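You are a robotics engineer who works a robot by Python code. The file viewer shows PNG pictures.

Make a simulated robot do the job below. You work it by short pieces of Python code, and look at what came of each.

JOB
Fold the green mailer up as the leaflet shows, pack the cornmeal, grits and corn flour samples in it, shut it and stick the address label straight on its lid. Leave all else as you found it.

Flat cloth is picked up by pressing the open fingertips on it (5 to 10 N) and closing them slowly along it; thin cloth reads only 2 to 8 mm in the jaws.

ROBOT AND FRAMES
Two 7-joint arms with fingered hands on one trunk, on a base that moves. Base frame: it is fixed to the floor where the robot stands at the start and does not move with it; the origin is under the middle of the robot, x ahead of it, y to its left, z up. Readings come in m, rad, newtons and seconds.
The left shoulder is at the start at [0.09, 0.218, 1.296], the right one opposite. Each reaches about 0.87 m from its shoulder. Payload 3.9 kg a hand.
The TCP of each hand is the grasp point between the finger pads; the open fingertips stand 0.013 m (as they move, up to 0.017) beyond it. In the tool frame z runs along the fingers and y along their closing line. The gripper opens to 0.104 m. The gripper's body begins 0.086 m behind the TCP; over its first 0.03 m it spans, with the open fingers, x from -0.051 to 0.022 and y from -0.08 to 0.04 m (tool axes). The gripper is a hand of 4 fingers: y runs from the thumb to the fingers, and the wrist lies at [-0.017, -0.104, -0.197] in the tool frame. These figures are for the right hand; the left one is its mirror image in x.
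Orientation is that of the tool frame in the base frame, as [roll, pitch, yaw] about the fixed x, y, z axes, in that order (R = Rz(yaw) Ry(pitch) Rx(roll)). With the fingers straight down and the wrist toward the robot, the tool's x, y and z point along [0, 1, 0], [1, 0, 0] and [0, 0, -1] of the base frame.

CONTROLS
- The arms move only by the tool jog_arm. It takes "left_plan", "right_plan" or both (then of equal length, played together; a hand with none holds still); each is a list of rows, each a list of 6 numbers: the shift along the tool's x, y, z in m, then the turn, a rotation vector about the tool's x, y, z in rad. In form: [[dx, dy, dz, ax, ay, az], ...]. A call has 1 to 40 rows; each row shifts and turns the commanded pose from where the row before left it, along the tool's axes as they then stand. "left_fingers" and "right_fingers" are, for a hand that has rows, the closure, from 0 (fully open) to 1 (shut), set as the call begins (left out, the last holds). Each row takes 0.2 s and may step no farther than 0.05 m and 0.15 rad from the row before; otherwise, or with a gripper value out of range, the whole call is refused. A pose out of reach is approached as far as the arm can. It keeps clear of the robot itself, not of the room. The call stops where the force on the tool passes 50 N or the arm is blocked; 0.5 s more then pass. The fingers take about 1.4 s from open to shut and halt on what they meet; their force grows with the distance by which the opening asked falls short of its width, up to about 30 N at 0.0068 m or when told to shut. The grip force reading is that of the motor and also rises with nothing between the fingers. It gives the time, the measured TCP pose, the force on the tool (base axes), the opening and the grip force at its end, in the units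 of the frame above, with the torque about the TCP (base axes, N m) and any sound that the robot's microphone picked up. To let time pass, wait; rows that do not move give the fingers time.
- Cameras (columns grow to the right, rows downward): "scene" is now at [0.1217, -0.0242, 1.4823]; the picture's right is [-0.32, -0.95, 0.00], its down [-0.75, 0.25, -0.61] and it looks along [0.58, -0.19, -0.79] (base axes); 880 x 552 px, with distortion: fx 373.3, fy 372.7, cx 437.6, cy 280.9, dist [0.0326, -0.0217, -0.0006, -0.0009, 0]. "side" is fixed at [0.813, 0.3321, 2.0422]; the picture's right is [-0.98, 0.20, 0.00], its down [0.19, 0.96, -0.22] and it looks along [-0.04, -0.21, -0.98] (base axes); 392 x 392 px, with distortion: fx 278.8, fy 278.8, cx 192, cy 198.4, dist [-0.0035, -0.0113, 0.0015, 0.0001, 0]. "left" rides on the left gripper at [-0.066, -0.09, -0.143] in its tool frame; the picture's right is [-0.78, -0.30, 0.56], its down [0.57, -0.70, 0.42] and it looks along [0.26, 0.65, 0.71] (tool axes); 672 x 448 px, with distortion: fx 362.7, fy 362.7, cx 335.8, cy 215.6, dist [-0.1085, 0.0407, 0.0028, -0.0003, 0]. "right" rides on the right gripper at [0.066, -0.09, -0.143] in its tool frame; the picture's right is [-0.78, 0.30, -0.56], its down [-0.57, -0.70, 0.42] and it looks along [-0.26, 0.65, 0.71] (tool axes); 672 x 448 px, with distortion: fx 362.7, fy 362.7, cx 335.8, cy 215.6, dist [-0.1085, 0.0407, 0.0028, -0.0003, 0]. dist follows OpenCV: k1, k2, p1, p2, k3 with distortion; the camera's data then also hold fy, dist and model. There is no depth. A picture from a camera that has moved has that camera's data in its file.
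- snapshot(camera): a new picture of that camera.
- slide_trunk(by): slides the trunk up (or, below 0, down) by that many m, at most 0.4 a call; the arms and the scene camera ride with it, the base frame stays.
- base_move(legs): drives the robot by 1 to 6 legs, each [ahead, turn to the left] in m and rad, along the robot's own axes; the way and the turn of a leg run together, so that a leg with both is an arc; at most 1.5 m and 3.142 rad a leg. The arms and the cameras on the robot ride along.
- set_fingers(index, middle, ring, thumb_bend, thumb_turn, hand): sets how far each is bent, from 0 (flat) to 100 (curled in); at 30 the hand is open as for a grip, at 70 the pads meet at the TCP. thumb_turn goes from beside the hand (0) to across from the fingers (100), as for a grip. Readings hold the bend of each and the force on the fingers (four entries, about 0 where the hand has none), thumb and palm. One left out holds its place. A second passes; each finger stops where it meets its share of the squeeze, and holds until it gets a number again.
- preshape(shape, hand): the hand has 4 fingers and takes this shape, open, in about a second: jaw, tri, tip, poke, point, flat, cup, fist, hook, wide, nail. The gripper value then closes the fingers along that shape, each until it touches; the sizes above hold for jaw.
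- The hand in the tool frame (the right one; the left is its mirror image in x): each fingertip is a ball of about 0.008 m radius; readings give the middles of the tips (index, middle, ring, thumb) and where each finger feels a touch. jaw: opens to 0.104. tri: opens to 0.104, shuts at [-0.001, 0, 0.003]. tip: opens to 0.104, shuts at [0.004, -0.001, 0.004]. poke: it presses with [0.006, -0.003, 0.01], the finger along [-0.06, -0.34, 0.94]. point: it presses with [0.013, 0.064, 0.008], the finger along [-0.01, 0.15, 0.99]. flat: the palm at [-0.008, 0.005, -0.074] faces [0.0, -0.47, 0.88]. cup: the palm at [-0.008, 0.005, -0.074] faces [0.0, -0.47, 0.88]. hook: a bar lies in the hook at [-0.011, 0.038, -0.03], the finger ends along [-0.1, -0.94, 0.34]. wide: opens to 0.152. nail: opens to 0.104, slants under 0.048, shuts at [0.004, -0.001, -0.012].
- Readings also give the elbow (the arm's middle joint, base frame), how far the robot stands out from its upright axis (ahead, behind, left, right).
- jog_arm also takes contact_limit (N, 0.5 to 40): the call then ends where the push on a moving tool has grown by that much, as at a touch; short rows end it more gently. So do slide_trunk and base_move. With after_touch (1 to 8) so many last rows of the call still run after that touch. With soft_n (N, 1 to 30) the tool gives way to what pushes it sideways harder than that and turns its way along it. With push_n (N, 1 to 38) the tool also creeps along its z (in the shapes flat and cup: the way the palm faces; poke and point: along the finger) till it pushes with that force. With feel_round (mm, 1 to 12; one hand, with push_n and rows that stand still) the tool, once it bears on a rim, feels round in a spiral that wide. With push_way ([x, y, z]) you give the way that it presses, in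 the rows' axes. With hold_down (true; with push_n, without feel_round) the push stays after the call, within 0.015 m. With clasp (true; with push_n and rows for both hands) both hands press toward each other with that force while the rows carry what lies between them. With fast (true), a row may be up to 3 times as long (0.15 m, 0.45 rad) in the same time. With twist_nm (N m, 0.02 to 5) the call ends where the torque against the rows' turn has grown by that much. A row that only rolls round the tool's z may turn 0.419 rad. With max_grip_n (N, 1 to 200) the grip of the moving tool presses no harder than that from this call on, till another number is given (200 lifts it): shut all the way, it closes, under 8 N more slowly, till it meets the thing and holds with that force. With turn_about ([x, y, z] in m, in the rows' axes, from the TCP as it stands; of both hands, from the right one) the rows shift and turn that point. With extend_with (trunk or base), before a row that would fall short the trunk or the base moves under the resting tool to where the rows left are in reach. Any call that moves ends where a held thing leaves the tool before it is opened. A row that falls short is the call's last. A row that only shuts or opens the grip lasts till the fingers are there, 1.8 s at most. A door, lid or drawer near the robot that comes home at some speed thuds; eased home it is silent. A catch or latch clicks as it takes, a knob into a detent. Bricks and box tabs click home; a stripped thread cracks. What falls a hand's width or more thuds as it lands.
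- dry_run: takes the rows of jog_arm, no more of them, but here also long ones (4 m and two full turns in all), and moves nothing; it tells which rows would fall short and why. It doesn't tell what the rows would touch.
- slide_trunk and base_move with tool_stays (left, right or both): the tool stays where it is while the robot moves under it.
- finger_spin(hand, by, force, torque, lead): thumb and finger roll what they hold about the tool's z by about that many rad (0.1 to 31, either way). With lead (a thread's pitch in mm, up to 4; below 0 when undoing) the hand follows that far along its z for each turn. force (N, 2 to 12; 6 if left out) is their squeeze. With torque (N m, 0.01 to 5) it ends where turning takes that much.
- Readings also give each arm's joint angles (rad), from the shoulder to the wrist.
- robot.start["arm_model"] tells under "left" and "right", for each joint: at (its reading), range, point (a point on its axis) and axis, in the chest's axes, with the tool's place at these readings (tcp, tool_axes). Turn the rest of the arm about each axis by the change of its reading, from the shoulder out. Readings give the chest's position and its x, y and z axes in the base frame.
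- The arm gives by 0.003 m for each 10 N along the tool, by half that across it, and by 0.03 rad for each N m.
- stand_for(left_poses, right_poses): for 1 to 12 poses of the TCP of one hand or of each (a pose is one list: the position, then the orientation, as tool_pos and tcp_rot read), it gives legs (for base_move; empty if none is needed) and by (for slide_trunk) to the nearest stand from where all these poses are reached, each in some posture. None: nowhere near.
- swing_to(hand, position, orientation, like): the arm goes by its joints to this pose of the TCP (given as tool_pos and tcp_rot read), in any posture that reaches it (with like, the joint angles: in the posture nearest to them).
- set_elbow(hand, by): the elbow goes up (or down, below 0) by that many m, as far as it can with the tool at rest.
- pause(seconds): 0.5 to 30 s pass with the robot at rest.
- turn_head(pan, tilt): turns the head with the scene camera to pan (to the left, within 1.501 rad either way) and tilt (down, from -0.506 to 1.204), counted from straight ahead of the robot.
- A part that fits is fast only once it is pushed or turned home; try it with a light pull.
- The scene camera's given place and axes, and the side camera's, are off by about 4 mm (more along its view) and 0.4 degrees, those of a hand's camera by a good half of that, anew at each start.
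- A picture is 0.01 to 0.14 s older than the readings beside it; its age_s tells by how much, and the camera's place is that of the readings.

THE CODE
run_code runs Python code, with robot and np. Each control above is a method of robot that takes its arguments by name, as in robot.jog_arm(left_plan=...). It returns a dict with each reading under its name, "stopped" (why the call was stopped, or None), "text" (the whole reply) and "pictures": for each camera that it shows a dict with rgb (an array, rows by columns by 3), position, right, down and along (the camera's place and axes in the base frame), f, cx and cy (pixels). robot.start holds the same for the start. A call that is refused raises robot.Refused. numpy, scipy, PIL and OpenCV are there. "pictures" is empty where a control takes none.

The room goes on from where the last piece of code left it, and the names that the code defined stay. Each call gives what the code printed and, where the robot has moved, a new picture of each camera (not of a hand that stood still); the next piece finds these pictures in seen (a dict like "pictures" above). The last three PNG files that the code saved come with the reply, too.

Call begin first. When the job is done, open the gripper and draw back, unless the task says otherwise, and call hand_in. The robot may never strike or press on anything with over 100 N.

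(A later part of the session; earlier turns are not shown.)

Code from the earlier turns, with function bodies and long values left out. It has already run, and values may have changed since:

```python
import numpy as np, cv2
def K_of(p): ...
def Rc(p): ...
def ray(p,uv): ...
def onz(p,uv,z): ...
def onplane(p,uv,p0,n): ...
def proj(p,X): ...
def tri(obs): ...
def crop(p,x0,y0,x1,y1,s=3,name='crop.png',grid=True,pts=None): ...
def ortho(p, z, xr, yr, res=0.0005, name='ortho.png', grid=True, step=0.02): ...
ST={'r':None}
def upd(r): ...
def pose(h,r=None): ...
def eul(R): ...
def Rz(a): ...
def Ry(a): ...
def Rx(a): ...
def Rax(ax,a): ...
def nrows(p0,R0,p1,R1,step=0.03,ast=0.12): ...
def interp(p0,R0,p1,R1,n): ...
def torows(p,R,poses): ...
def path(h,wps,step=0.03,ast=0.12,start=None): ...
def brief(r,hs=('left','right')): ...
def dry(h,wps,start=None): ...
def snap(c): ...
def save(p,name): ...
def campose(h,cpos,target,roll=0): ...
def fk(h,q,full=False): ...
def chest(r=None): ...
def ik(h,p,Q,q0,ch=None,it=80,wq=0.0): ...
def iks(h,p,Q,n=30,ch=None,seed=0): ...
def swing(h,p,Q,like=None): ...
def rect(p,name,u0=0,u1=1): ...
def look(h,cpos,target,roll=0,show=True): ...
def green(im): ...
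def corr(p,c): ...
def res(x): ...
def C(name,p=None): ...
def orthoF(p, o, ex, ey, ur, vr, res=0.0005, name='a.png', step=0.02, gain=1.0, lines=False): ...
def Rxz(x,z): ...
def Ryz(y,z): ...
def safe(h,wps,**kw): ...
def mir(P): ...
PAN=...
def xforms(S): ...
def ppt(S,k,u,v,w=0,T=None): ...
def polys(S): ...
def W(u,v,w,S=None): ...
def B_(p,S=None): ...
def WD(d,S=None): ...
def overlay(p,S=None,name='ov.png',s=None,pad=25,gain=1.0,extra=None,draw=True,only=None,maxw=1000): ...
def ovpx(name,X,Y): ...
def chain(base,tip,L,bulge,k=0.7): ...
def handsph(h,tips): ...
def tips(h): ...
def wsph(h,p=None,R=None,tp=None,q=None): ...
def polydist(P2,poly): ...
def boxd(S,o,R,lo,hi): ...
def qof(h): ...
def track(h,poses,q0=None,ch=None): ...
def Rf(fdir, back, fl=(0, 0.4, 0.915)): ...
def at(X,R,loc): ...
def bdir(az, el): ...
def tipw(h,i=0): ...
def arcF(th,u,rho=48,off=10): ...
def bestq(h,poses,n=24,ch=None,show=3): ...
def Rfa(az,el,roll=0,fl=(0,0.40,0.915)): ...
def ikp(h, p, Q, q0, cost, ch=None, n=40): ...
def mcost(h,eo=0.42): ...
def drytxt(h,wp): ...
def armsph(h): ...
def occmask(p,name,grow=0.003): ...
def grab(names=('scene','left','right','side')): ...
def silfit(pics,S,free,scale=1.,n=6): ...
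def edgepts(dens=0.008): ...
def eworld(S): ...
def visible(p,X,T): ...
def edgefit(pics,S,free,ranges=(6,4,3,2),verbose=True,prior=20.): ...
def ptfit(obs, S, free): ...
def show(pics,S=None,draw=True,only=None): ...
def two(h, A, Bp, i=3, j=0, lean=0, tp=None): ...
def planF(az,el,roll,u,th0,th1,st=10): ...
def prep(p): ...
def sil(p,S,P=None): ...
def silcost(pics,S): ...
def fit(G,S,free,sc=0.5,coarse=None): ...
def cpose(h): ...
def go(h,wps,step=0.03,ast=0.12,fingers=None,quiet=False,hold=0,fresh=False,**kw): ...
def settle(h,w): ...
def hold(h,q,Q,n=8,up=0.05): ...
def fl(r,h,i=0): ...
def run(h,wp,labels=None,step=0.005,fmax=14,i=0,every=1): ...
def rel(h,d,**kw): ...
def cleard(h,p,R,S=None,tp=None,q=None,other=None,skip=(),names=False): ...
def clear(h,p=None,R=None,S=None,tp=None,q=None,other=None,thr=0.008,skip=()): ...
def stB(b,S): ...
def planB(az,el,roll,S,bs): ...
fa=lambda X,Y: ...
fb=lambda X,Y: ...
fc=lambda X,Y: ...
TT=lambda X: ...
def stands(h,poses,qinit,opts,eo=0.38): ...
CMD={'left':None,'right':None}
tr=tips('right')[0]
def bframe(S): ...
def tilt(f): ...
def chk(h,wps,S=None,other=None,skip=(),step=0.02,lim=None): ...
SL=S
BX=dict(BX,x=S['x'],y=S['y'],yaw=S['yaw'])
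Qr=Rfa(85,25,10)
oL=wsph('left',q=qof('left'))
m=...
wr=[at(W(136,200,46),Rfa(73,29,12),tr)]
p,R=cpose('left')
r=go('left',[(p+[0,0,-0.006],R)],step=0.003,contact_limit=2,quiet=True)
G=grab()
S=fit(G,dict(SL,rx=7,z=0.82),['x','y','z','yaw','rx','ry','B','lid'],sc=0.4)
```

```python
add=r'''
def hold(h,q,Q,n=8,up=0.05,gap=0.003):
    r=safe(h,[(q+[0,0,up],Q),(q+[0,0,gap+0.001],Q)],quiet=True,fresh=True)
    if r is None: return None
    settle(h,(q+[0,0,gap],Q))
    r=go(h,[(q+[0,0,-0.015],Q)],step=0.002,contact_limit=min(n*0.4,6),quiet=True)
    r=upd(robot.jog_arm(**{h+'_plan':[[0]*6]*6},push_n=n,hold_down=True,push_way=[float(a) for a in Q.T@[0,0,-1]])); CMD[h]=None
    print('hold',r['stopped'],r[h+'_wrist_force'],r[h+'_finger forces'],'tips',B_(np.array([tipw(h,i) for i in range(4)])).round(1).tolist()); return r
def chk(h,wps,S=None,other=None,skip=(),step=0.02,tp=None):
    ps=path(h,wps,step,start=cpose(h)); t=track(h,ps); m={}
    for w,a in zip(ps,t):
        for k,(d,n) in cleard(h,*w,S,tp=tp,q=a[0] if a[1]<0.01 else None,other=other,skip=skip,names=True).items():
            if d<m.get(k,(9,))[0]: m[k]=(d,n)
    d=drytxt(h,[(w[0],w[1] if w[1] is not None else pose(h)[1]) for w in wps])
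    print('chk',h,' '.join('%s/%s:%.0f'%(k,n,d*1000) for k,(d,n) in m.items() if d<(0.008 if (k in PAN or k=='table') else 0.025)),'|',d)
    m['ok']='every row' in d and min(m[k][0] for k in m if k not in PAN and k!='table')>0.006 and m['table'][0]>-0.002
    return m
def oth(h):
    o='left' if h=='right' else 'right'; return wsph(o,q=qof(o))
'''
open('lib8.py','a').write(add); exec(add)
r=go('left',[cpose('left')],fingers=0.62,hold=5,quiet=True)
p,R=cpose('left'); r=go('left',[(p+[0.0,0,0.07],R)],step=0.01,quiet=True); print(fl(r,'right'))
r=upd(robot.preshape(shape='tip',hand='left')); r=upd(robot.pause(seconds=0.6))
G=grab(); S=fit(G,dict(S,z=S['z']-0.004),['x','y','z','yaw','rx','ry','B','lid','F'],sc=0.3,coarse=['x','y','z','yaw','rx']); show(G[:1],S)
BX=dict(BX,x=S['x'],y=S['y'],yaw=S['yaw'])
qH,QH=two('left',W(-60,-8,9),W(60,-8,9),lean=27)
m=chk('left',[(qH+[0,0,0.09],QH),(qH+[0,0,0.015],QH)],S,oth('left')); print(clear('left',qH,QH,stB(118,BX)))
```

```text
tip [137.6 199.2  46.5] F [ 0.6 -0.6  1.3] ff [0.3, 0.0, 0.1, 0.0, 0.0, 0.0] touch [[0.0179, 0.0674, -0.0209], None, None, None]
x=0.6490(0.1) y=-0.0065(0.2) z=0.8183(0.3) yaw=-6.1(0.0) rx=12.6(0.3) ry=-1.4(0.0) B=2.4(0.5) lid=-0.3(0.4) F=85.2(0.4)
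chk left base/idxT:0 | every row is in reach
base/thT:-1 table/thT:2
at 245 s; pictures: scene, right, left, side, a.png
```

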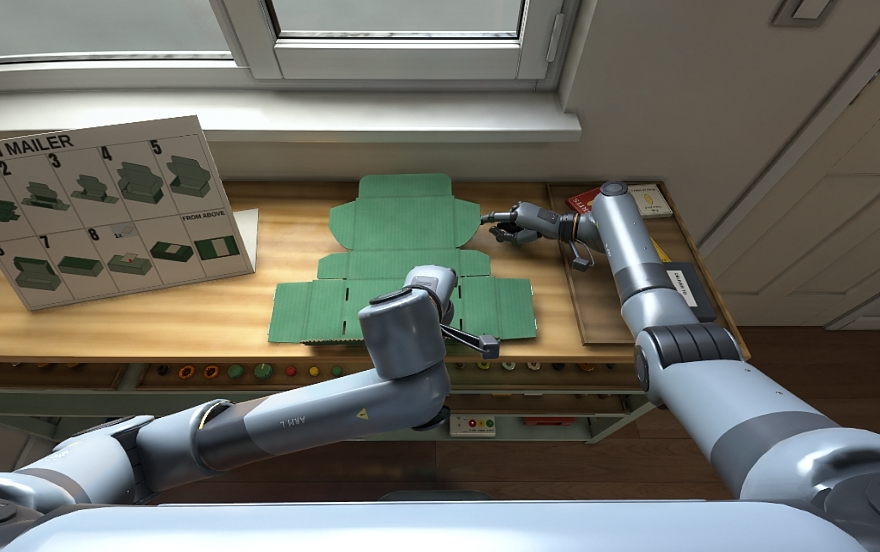

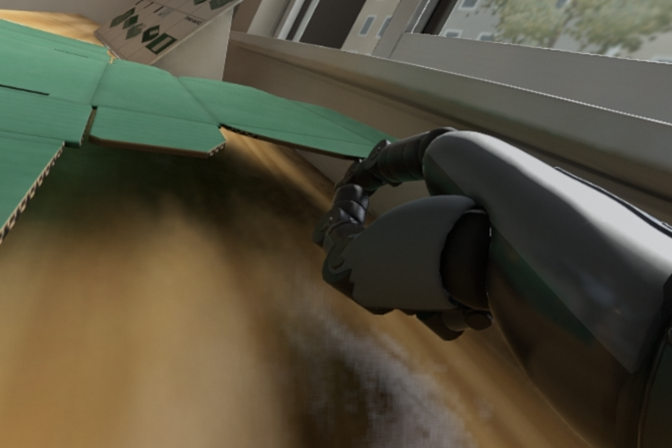

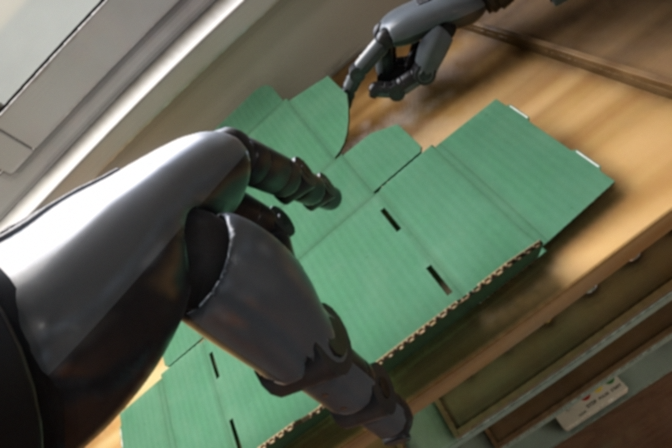

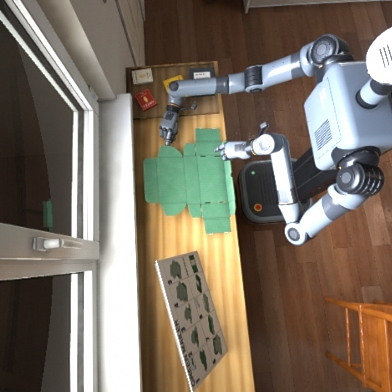

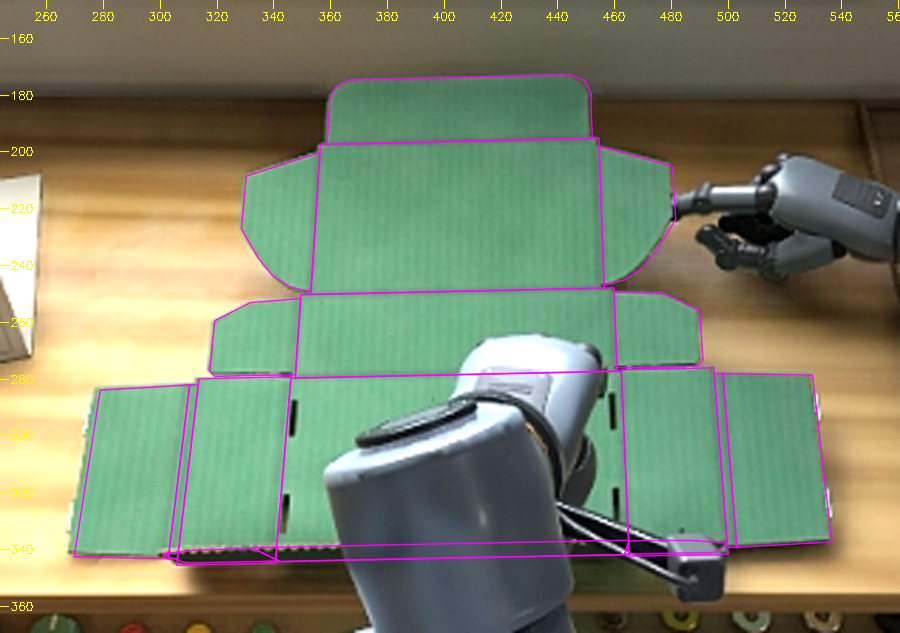

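```python
hold('left',qH,QH,n=20,up=0.09,gap=0.018); print(fl(ST['r'],'right'))
G=grab(); S=fit(G,dict(BX,B=22,lid=-3,WR=10),['x','y','yaw','B','lid','WR'],sc=0.4); show(G,S); BX.update(x=S['x'],y=S['y'],yaw=S['yaw'])
R_,t_=xforms(S)['WR']; print('tip in wing frame',(R_.T@(tipw('right')-t_)*1e3).round(1))
```

```text
hold None [-2.8, 3.1, 21.0] [4.5, 0.0, 0.0, 0.0, 16.1, 0.0] tips [[60.3, -9.4, 3.9], [-4.4, -17.1, 53.8], [-9.9, -5.1, 70.5], [-60.4, -10.8, 5.7]]
tip [149.3 192.4  48.8] F [ 0.  -0.1 -0.1] ff [0.0, 0.0, 0.0, 0.0, 0.0, 0.0] touch None
x=0.6462(0.1) y=0.0108(0.2) yaw=-2.6(0.0) B=-0.6(0.2) lid=0.6(0.3) WR=0.6(0.4)
tip in wing frame [178.6 186.2  48.8]
at 255 s; pictures: scene, left, side, a.png, b.png, c.png
```

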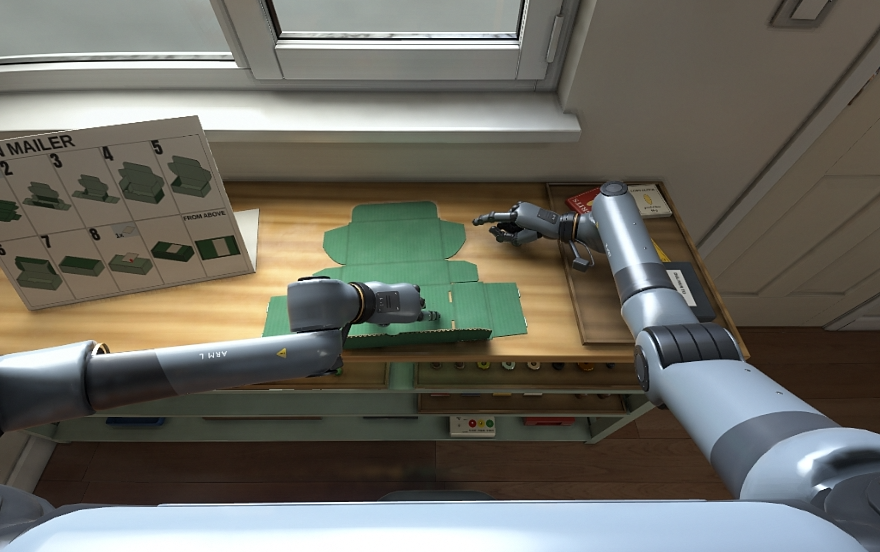

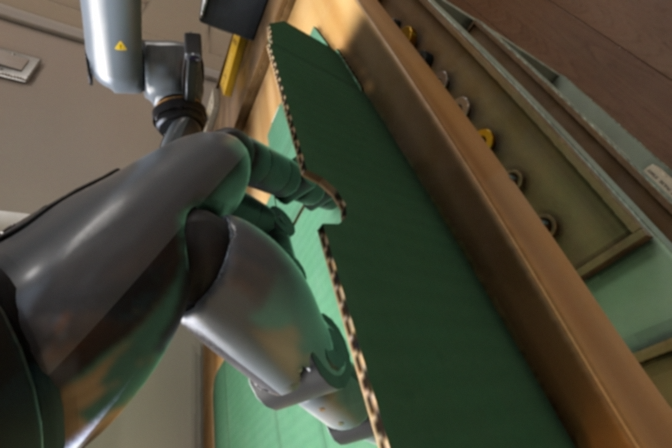

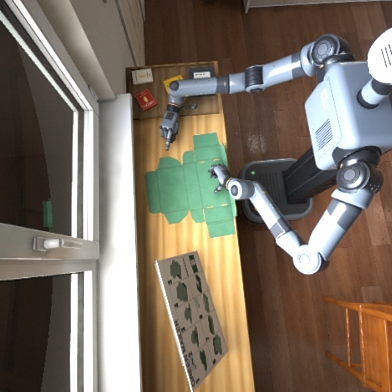

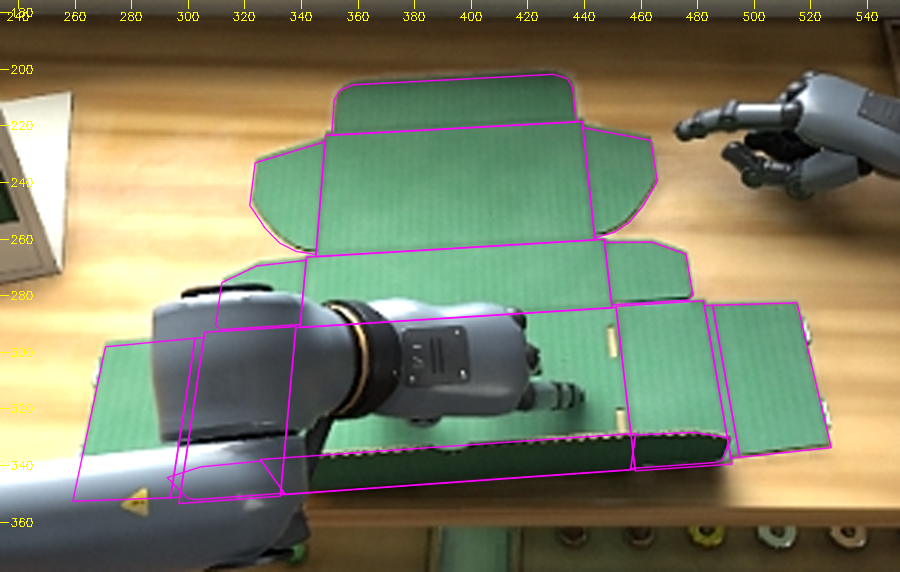

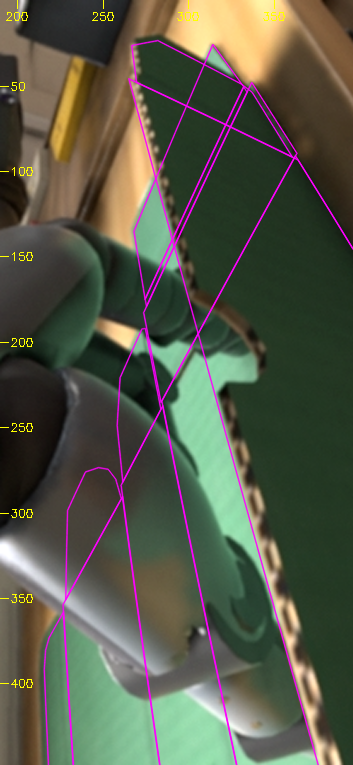

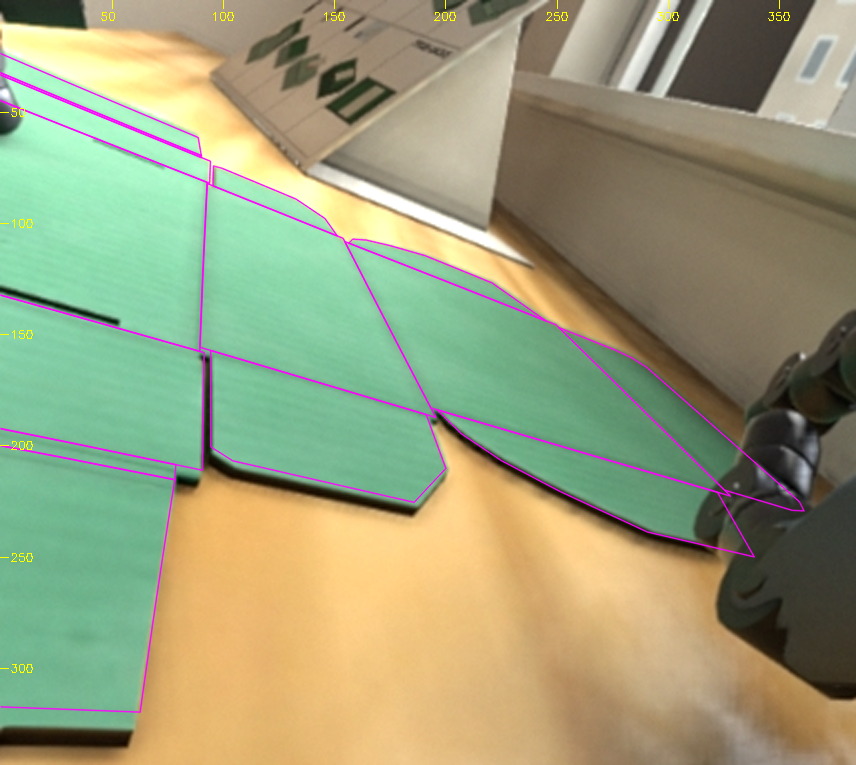

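```python
SP=dict(BX,x=0.652,y=-0.012,yaw=-14.)
TJ=np.array([[0.0125,0.0583,0.0033],[-0.0109,0.0604,0.004],[-0.0352,0.0593,-0.0005],[0,-0.0595,0.0006]]); FJ=(0,0.335,0.942)
BX0=dict(BX); BX=SP
qH,QH=two('left',W(-70,-8,9),W(50,-8,9),lean=27); oL=wsph('left',qH,QH)
def stB(b,S): return dict(S,B=b,lid=-8*min(1,b/25))
def planB(az0,S,bs,v=188,u=88,tp=TJ):
    wp=[]
    for b in bs:
        s=stB(b,S); T=xforms(s); X=ppt(s,'lid',u,v,-10); Rl=T['lid'][0]
        az=az0+(95-az0)*min(1,b/90)
        a=np.radians(az); d=Rl@np.array([-np.sin(a),np.cos(a),0.03]); 
        wp.append(at(X,Rf(d,-Rl[:,2],FJ),tp[1]))
    return wp
bs=list(range(14,119,13))
for az in (70,80):
    wp=planB(az,SP,bs); m={}
    for w,b in zip(wp,bs): print(b,clear('right',*w,stB(b,SP),tp=TJ,other=oL))
    c,Cc=chest()
    for dx,dz in [(0,0),(0,-0.06),(0.04,-0.04)]:
        print(dx,dz); bestq('right',wp,n=16,ch=(c+Cc@np.array([dx,0,dz]),Cc),show=2)
BX=BX0
```

```text
14 lid/idxT:-1 WR/idx1:-2 table/ring1:-9 tray/wrist:17 label/wrist:4 smp/wrist:14
27 lid/idxT:-1 WR/idx1:-2 label/wrist:1
40 lid/idxT:-1 WR/idx1:-2 label/wrist:1
53 lid/idxT:-1 WR/idx1:-2 label/wrist:8
66 lid/idxT:-1 WR/idx1:-2 label/wrist:17
79 lid/idxT:-1 WR/idx1:-2
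92 lid/idx2:-1 WR/idx1:-2
105 lid/idx2:-1 WR/idx1:-2
118 lid/idx2:-1 WR/idx1:-2
0 0
  bestq 0.44 [ 0.4   0.5  -0.39  1.23  1.97 -0.84  1.47] margin 0.59 elbow out 0.34
  bestq 0.43 [ 0.41  0.52 -0.43  1.23  2.02 -0.82  1.45] margin 0.59 elbow out 0.34
0 -0.06
  bestq 0.24 [ 0.42  0.66 -0.49  1.45  2.02 -0.73  1.65] margin 0.41 elbow out 0.37
  bestq 0.24 [ 0.43  0.68 -0.51  1.45  2.06 -0.71  1.63] margin 0.41 elbow out 0.38
0.04 -0.04
  bestq 0.18 [ 0.28  0.67 -0.45  1.57  1.97 -0.71  1.64] margin 0.36 elbow out 0.36
  bestq 0.17 [ 0.3   0.7  -0.49  1.57  2.03 -0.68  1.62] margin 0.36 elbow out 0.37
14 lid/idxT:-1 WR/idx1:-2 table/ring1:-8 tray/wrist:23 label/wrist:15 smp/wrist:15
27 lid/idxT:-1 WR/idx1:-2 label/wrist:11
40 lid/idxT:-1 WR/idx1:-2 label/wrist:9
53 lid/idxT:-1 WR/idx1:-2 label/wrist:14
66 lid/idxT:-1 WR/idx1:-2 label/wrist:24
79 lid/idxT:-1 WR/idx1:-2
92 lid/idx2:-1 WR/idx1:-2
105 lid/idx2:-1 WR/idx1:-2
118 lid/idx2:-1 WR/idx1:-2
0 0
  bestq 0.46 [ 0.53  0.47 -0.38  1.04  1.99 -1.04  1.38] margin 0.59 elbow out 0.33
  bestq 0.45 [ 0.54  0.48 -0.4   1.03  2.01 -1.04  1.38] margin 0.59 elbow out 0.33
0 -0.06
  bestq 0.26 [ 0.51  0.62 -0.45  1.28  2.04 -0.95  1.56] margin 0.41 elbow out 0.36
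  bestq 0.26 [ 0.52  0.63 -0.47  1.28  2.06 -0.94  1.55] margin 0.41 elbow out 0.37
0.04 -0.04
  bestq 0.19 [ 0.38  0.64 -0.44  1.43  2.01 -0.92  1.56] margin 0.36 elbow out 0.36
  bestq 0.19 [ 0.38  0.65 -0.45  1.43  2.03 -0.91  1.55] margin 0.36 elbow out 0.37
at 255 s; pictures: none, as the robot has not moved
```

```python
p,R=cpose('right'); r=safe('right',[(p+np.array([-0.03,-0.02,0.10]),R)],quiet=True)
r=upd(robot.preshape(shape='jaw',hand='right'))
SP=dict(BX,x=0.655,y=0.012,yaw=-10.); BX0=dict(BX); BX=SP
Q90=Rfa(80,25,90,FJ); QU=Rfa(80,4,180,FJ)
wr=[at(W(215,170,130),Q90,TJ[1]),at(W(215,185,100),Rfa(80,15,150,FJ),TJ[1]),at(W(205,175,60),Rfa(80,8,180,FJ),TJ[1])]
BX=BX0
m=chk('right',wr,BX,oth('right'))
if m['ok']: r=go('right',wr,quiet=True); print(qof('right'))
p,R=pose('left'); go('left',[(p+[0,0,0.03],R),(p+[0,0,0.09],R)],quiet=True,fresh=True)
r=upd(robot.preshape(shape='jaw',hand='left'))
def pinchF(h,u,grip=14):
    QP=Ryz(bdir(0,0),[0,0,-1]); qP=W(u,-68,43)
    r=safe(h,[(qP+[0,0,0.07],QP)],fingers=0.6,quiet=True,fresh=True)
    if r is None: return False
    settle(h,(qP+[0,0,0.04],QP))
    r=go(h,[(qP,QP)],step=0.01,contact_limit=4,quiet=True)
    if r['stopped']: print(r['stopped']); return False
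    r=go(h,[(qP,QP)],fingers=1.0,max_grip_n=grip,hold=8,quiet=True); print(r[h+'_finger forces'],B_(np.array([tipw(h,i) for i in range(4)])).round(1).tolist()); return True
print(pinchF('left',70))
```

```text
chk right  | every row is in reach
[ 0.483  0.272  0.164  1.25   1.316 -1.529  1.803]
[6.2, 3.8, 2.3, 0.1, 12.2, 0.0] [[75.3, -60.5, 40.2], [58.7, -61.9, 38.7], [38.7, -64.1, 41.8], [69.0, -75.7, 40.9]]
True
at 279 s; pictures: scene, right, left, side
```

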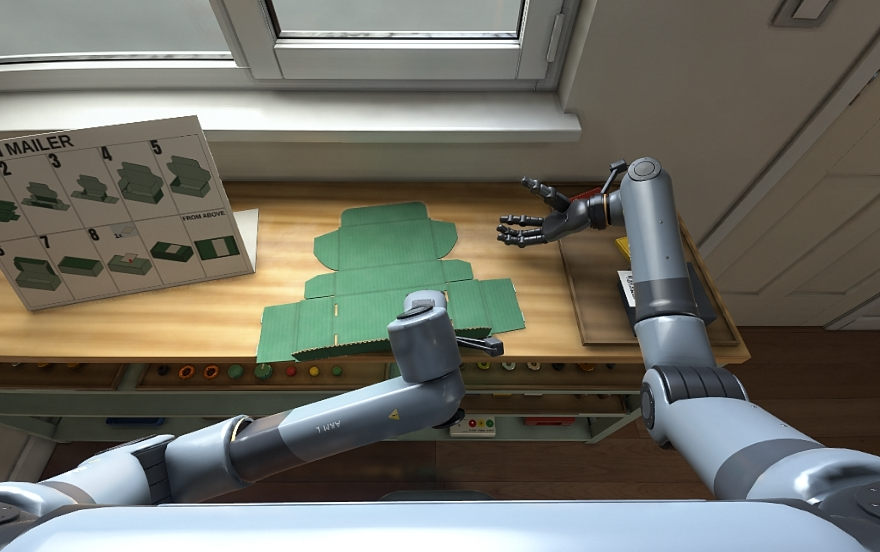

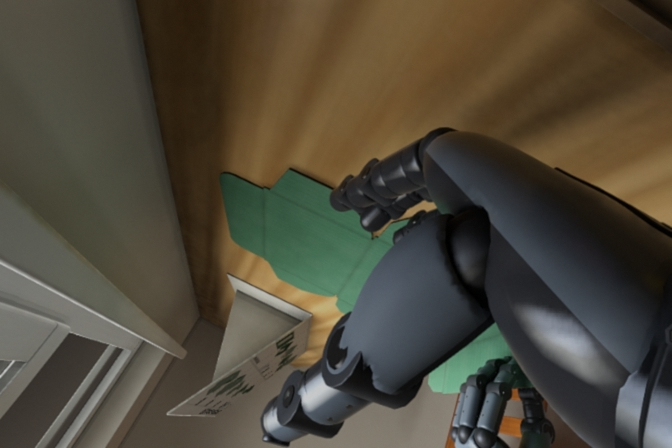

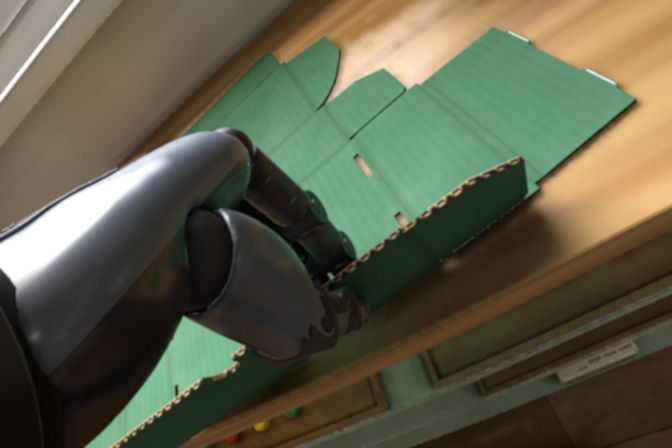

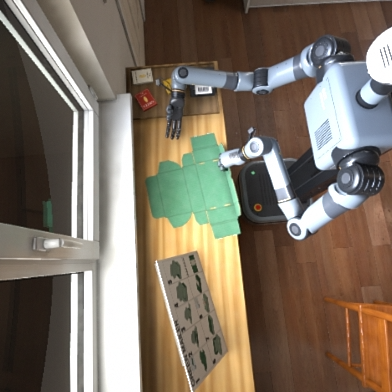

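```python
G=grab(); BX=fit(G,dict(BX,yaw=2.5),['x','y','yaw'],sc=0.5)
def carry(h,S0_,S1_):
    # hand pose that takes the held box from state S0_ to S1_
    o0,R0_=bframe(S0_); o1,R1_=bframe(S1_); p,R=cpose(h); M=R1_@R0_.T; return (o1+M@(p-o0),M@R)
def tilted(S,rx,ry,pv=(-90,309)):
    S2=dict(S,rx=rx,ry=ry); d=ppt(S,'base',*pv)-ppt(S2,'base',*pv); S2['x']+=d[0]; S2['y']+=d[1]; S2['z']+=d[2]; return S2
SP=dict(BX,x=0.655,y=0.012,yaw=-10.)
S1_=tilted(SP,-12,-9); wl=[carry('left',BX,dict(SP,z=SP['z']+0.003)),carry('left',BX,tilted(SP,-6,-4.5)),carry('left',BX,S1_)]
print(clear('right',S=S1_),B_(ppt(S1_,'L',-246,58)))
r=safe('left',wl,step=0.008,ast=0.03,hold=4,quiet=True); BX=SP
G=grab(); SL=fit(G,S1_,['x','y','z','yaw','rx','ry','B','lid'],sc=0.4); show(G[:1],SL)
print(B_(np.array([ppt(SL,'WR',159,205),ppt(SL,'lid',88,215),ppt(SL,'lid',88,165),ppt(SL,'BR',172,100)])))
```

```text
x=0.6414(0.1) y=0.0167(0.2) yaw=2.0(0.0)
 [-221.3613  121.4851   28.3153]
x=0.6627(0.2) y=0.0318(0.4) z=0.8755(0.4) yaw=-6.7(0.1) rx=-13.9(0.2) ry=-9.3(0.1) B=-1.8(0.5) lid=4.6(0.6)
[[123.8965 218.1717  49.3622]
 [ 53.4606 221.2373  36.309 ]
 [ 56.6386 172.2821  45.9677]
 [142.9582 117.0914  73.846 ]]
at 290 s; pictures: scene, left, side, a.png
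```

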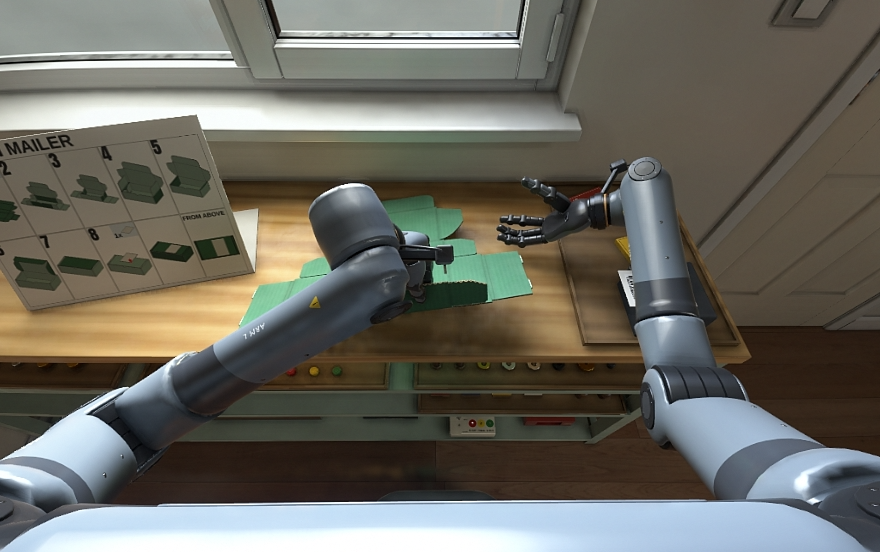

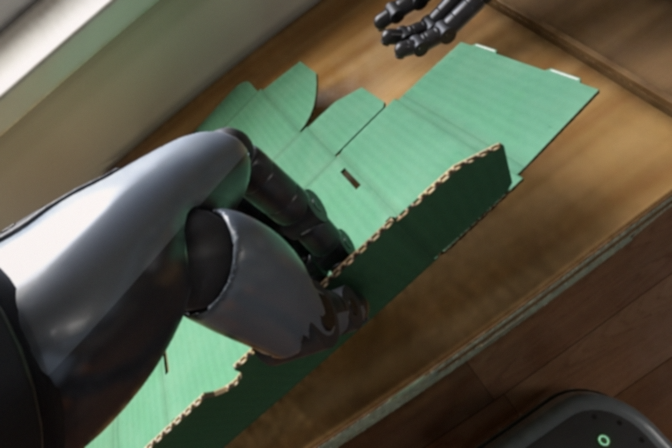

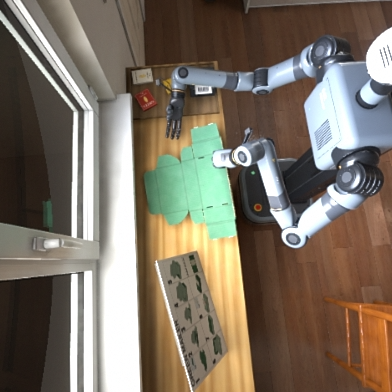

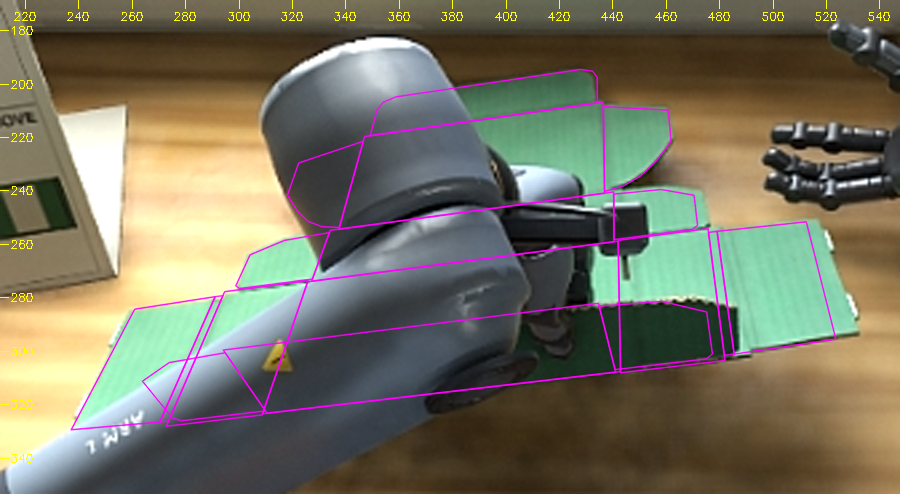

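```python
best=None
for yw in (-3,-6):
    S=dict(S1_,yaw=yw); d=ppt(S1_,'F',70,-108)-ppt(S,'F',70,-108); S['x']+=d[0]; S['y']+=d[1]
    S=edgefit(G,S,['x','y','z','yaw','rx','ry','B','lid'],ranges=(10,8,6,4,3,2)); c=silcost(G,S); print(c)
    if best is None or c<best[0]: best=(c,S)
SL=best[1]; show(G[:2],SL)
print(B_(np.array([ppt(SL,'WR',159,205),ppt(SL,'lid',88,215),ppt(SL,'lid',88,165),ppt(SL,'BR',172,100)])))
```

```text
x=0.6557(0.1) y=0.0206(0.2) z=0.8843(0.2) yaw=-3.6(0.1) rx=-14.3(0.1) ry=-6.6(0.1) B=-0.4(0.5) lid=2.2(0.5)
-62449.11591692364
x=0.6557(0.1) y=0.0206(0.2) z=0.8843(0.2) yaw=-3.6(0.1) rx=-14.4(0.1) ry=-6.6(0.1) B=-0.2(0.5) lid=2.1(0.5)
-62425.218456480055
[[125.4324 219.0816  49.5607]
 [ 54.4382 218.915   39.521 ]
 [ 60.0562 170.4376  50.4014]
 [149.8749 119.3188  74.8754]]
at 290 s; pictures: a.png, b.png
```

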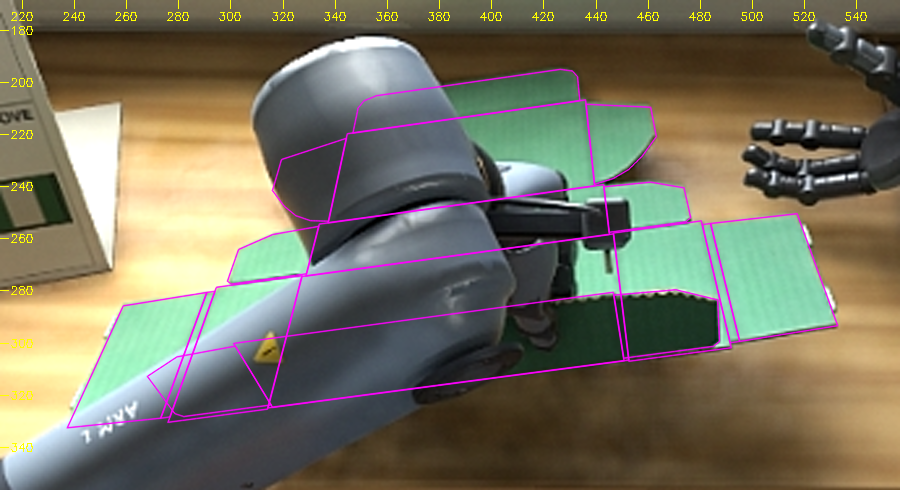

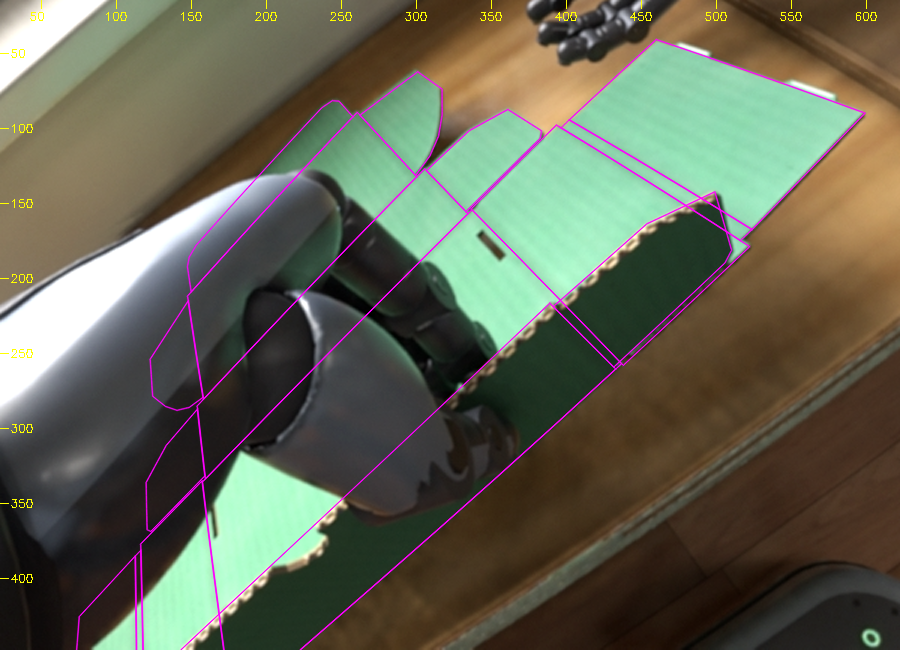

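```python
BX=dict(x=0.652,y=0.016,z=0.8035,yaw=-3.6,F=85.)
tj=tips('right'); print(tj)
QU=Rfa(76,3,180,FJ)
wr=[at(W(190,160,24),QU,tj[1]),at(W(82,185,22),QU,tj[1])]
m=chk('right',wr,SL,oth('right'))
```

```text
[[ 0.0117  0.0582  0.0029]
 [-0.0113  0.0598  0.0041]
 [-0.035   0.0604 -0.0002]
 [ 0.0002 -0.06    0.0003]]
chk right table/ring1:8 | every row is in reach
at 292 s; pictures: scene, side
```

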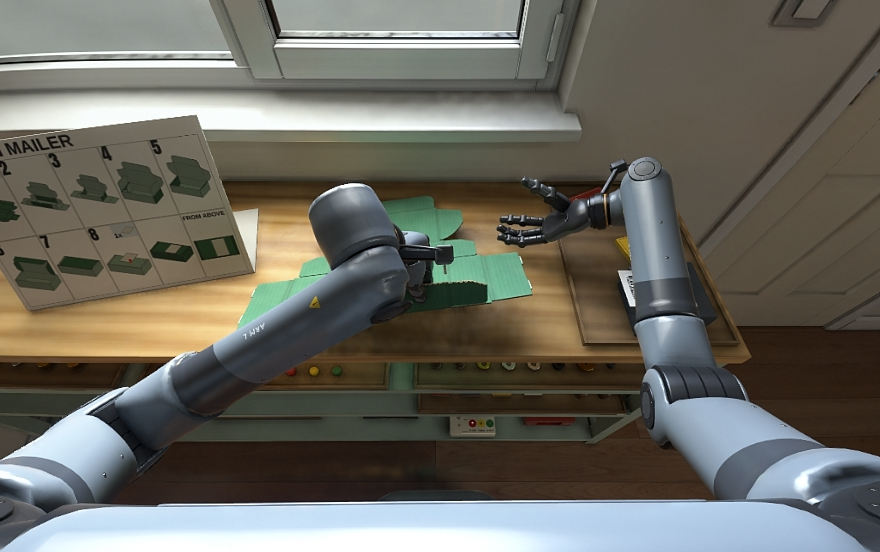

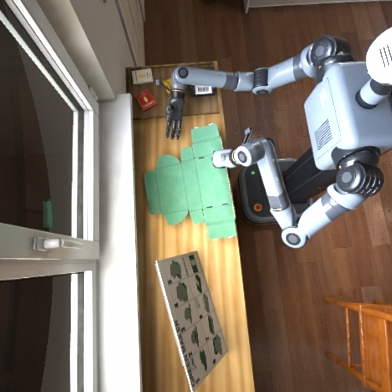

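```python
wr=[at(W(190,160,26),QU,tj[1]),at(W(82,185,25),QU,tj[1])]
r=go('right',wr[:1],step=0.01,contact_limit=3,quiet=True,fresh=True); print(r['stopped'],fl(r,'right',1))
if not r['stopped']:
    settle('right',wr[0]); r=go('right',wr[1:],step=0.01,contact_limit=3,quiet=True); print(r['stopped'],fl(r,'right',1))
if not r['stopped']:
    S2=dict(BX,rx=6,ry=-1,z=BX['z']+0.0068+0.004); 
    Sm=dict(BX,rx=-3,ry=-3,z=BX['z']+0.04)
    r=safe('left',[carry('left',SL,Sm),carry('left',SL,S2)],step=0.006,ast=0.03,quiet=True,contact_limit=4); print(r['stopped'],fl(r,'right',1))
    G=grab(); S=fit(G,S2,['x','y','z','yaw','rx','ry','B','lid'],sc=0.4); show(G[:2],S)
    R_,t_=xforms(S)['lid']; print('tips in lid frame',[(R_.T@(tipw('right',i)-t_)*1e3).round(0) for i in range(3)])
```

```text
None tip [191.2 157.4  25.3] F [-0.2 -0.8 -1. ] ff [0.0, 0.0, 0.0, 0.1, 0.0, 0.0] touch None
None tip [ 81.6 184.3  26.7] F [-1.5 -0.3  0.5] ff [0.1, 0.0, 0.0, 0.0, 0.1, 0.1] touch None
None tip [ 81.8 184.1  26.9] F [ 0.5 -0.1  0.2] ff [0.5, 0.1, 0.0, 0.0, 0.1, 0.0] touch [[0.01, 0.0249, -0.0575], None, None, None]
x=0.6513(0.2) y=0.0178(0.2) z=0.8144(0.3) yaw=-3.1(0.0) rx=8.3(0.1) ry=-1.1(0.1) B=1.5(0.7) lid=0.0(0.9)
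tips in lid frame [array([ 93., 206., -17.]), array([ 85., 184., -16.]), array([ 83., 160., -13.])]
at 308 s; pictures: scene, right, left, side, a.png, b.png
```

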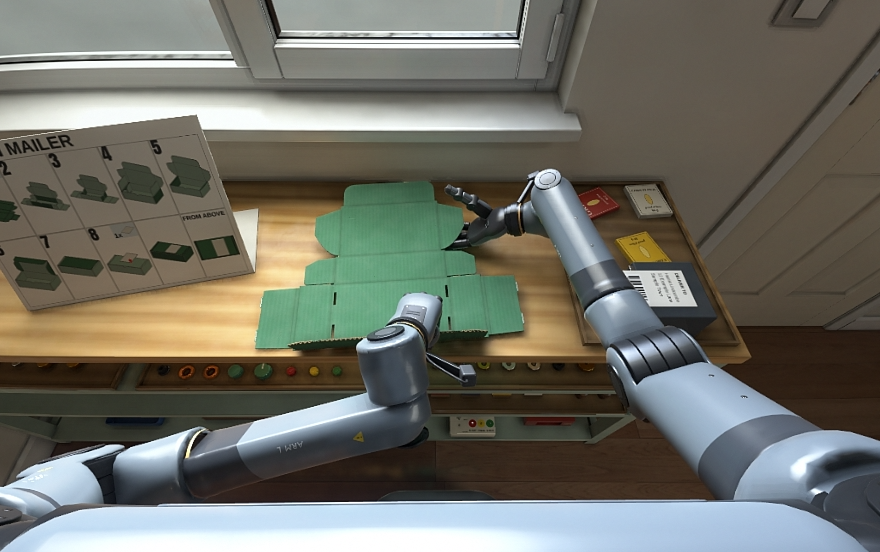

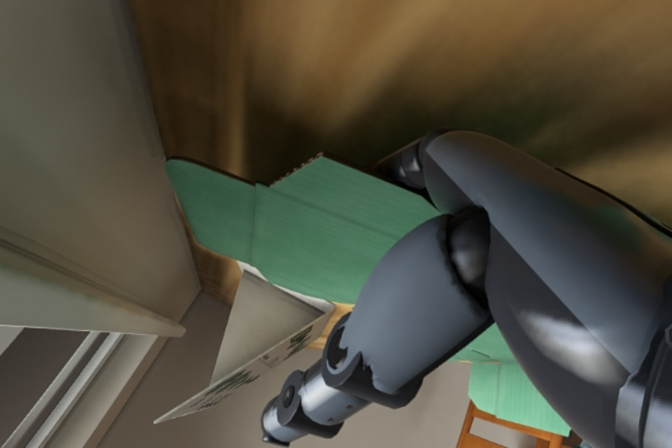

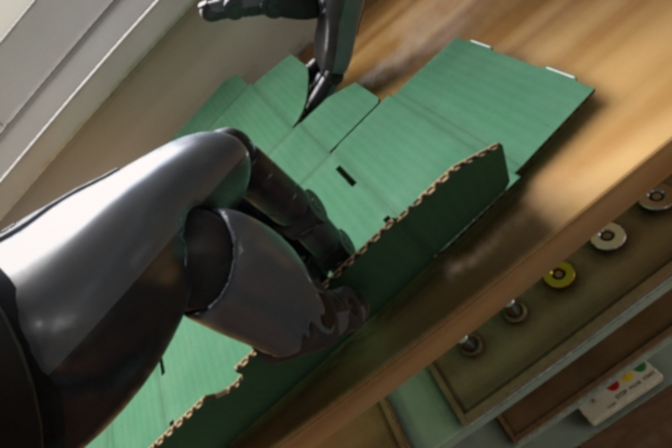

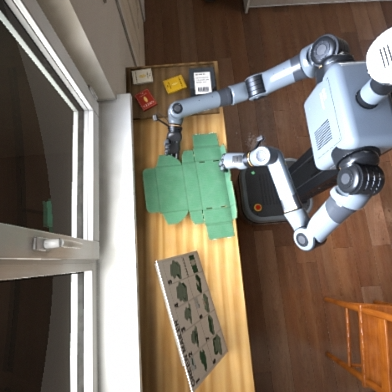

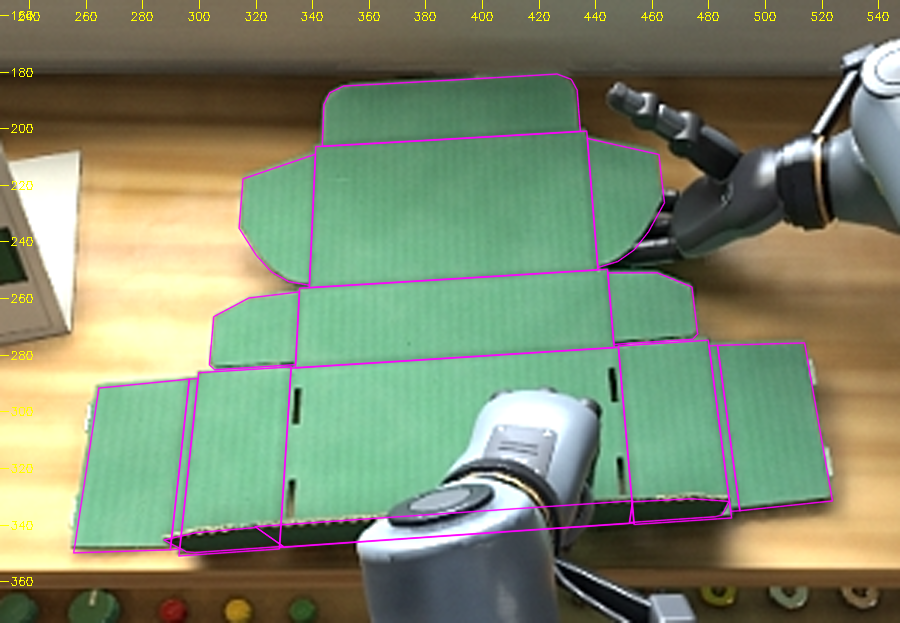

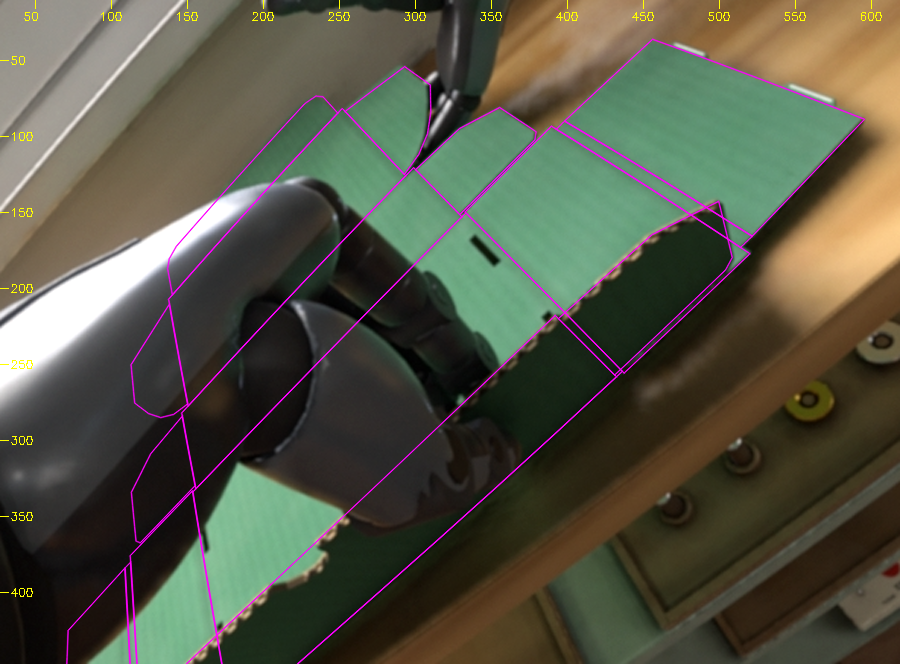

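```python
r=go('left',[cpose('left')],fingers=0.62,hold=5,quiet=True)
p,R=cpose('left'); r=go('left',[(p+[0.0,0,0.07],R)],step=0.01,quiet=True)
r=upd(robot.preshape(shape='tip',hand='left')); r=upd(robot.pause(seconds=0.6))
G=grab(); S=edgefit(G,S,['x','y','z','yaw','rx','ry','B','lid'],ranges=(8,6,4,2))
BX=dict(BX,x=S['x'],y=S['y'],yaw=S['yaw'])
qH,QH=two('left',W(-75,-8,9),W(45,-8,9),lean=27)
m=chk('left',[(qH+[0,0,0.09],QH),(qH+[0,0,0.015],QH)],S,oth('left'))
if m['ok']:
    hold('left',qH,QH,n=20,up=0.09,gap=0.014); print(fl(ST['r'],'right',1))
    G=grab(); S=fit(G,dict(BX,B=17,lid=-3,WR=3),['x','y','yaw','B','lid','WR'],sc=0.4); show(G[:1],S); BX.update(x=S['x'],y=S['y'],yaw=S['yaw'])
    R_,t_=xforms(S)['lid']; print('tips in lid frame',[(R_.T@(tipw('right',i)-t_)*1e3).round(0) for i in range(3)])
```

```text
x=0.6512(0.2) y=0.0178(0.2) z=0.8143(0.4) yaw=-3.1(0.1) rx=7.7(0.1) ry=-1.4(0.1) B=3.5(0.7) lid=-2.4(0.8)
chk left base/idxT:4 | every row is in reach
hold None [-0.7, 0.8, 18.6] [4.1, 0.1, 0.1, 0.0, 14.4, 0.0] tips [[46.2, -7.8, 6.1], [-17.5, -15.2, 55.6], [-23.5, -2.7, 72.7], [-73.0, -7.7, 8.5]]
tip [ 85.6 182.6  26.8] F [ 0.1 -0.8 -3.5] ff [0.0, 0.1, 3.7, 0.1, 0.0, 0.1] touch [None, None, [-0.0372, 0.041, -0.0484], None]
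x=0.6517(0.1) y=0.0170(0.3) yaw=-2.7(0.1) B=20.6(0.6) lid=1.6(0.8) WR=8.3(0.5)
tips in lid frame [array([ 93., 203., -25.]), array([ 86., 183., -18.]), array([ 84., 161., -10.])]
at 327 s; pictures: scene, left, side, a.png
```

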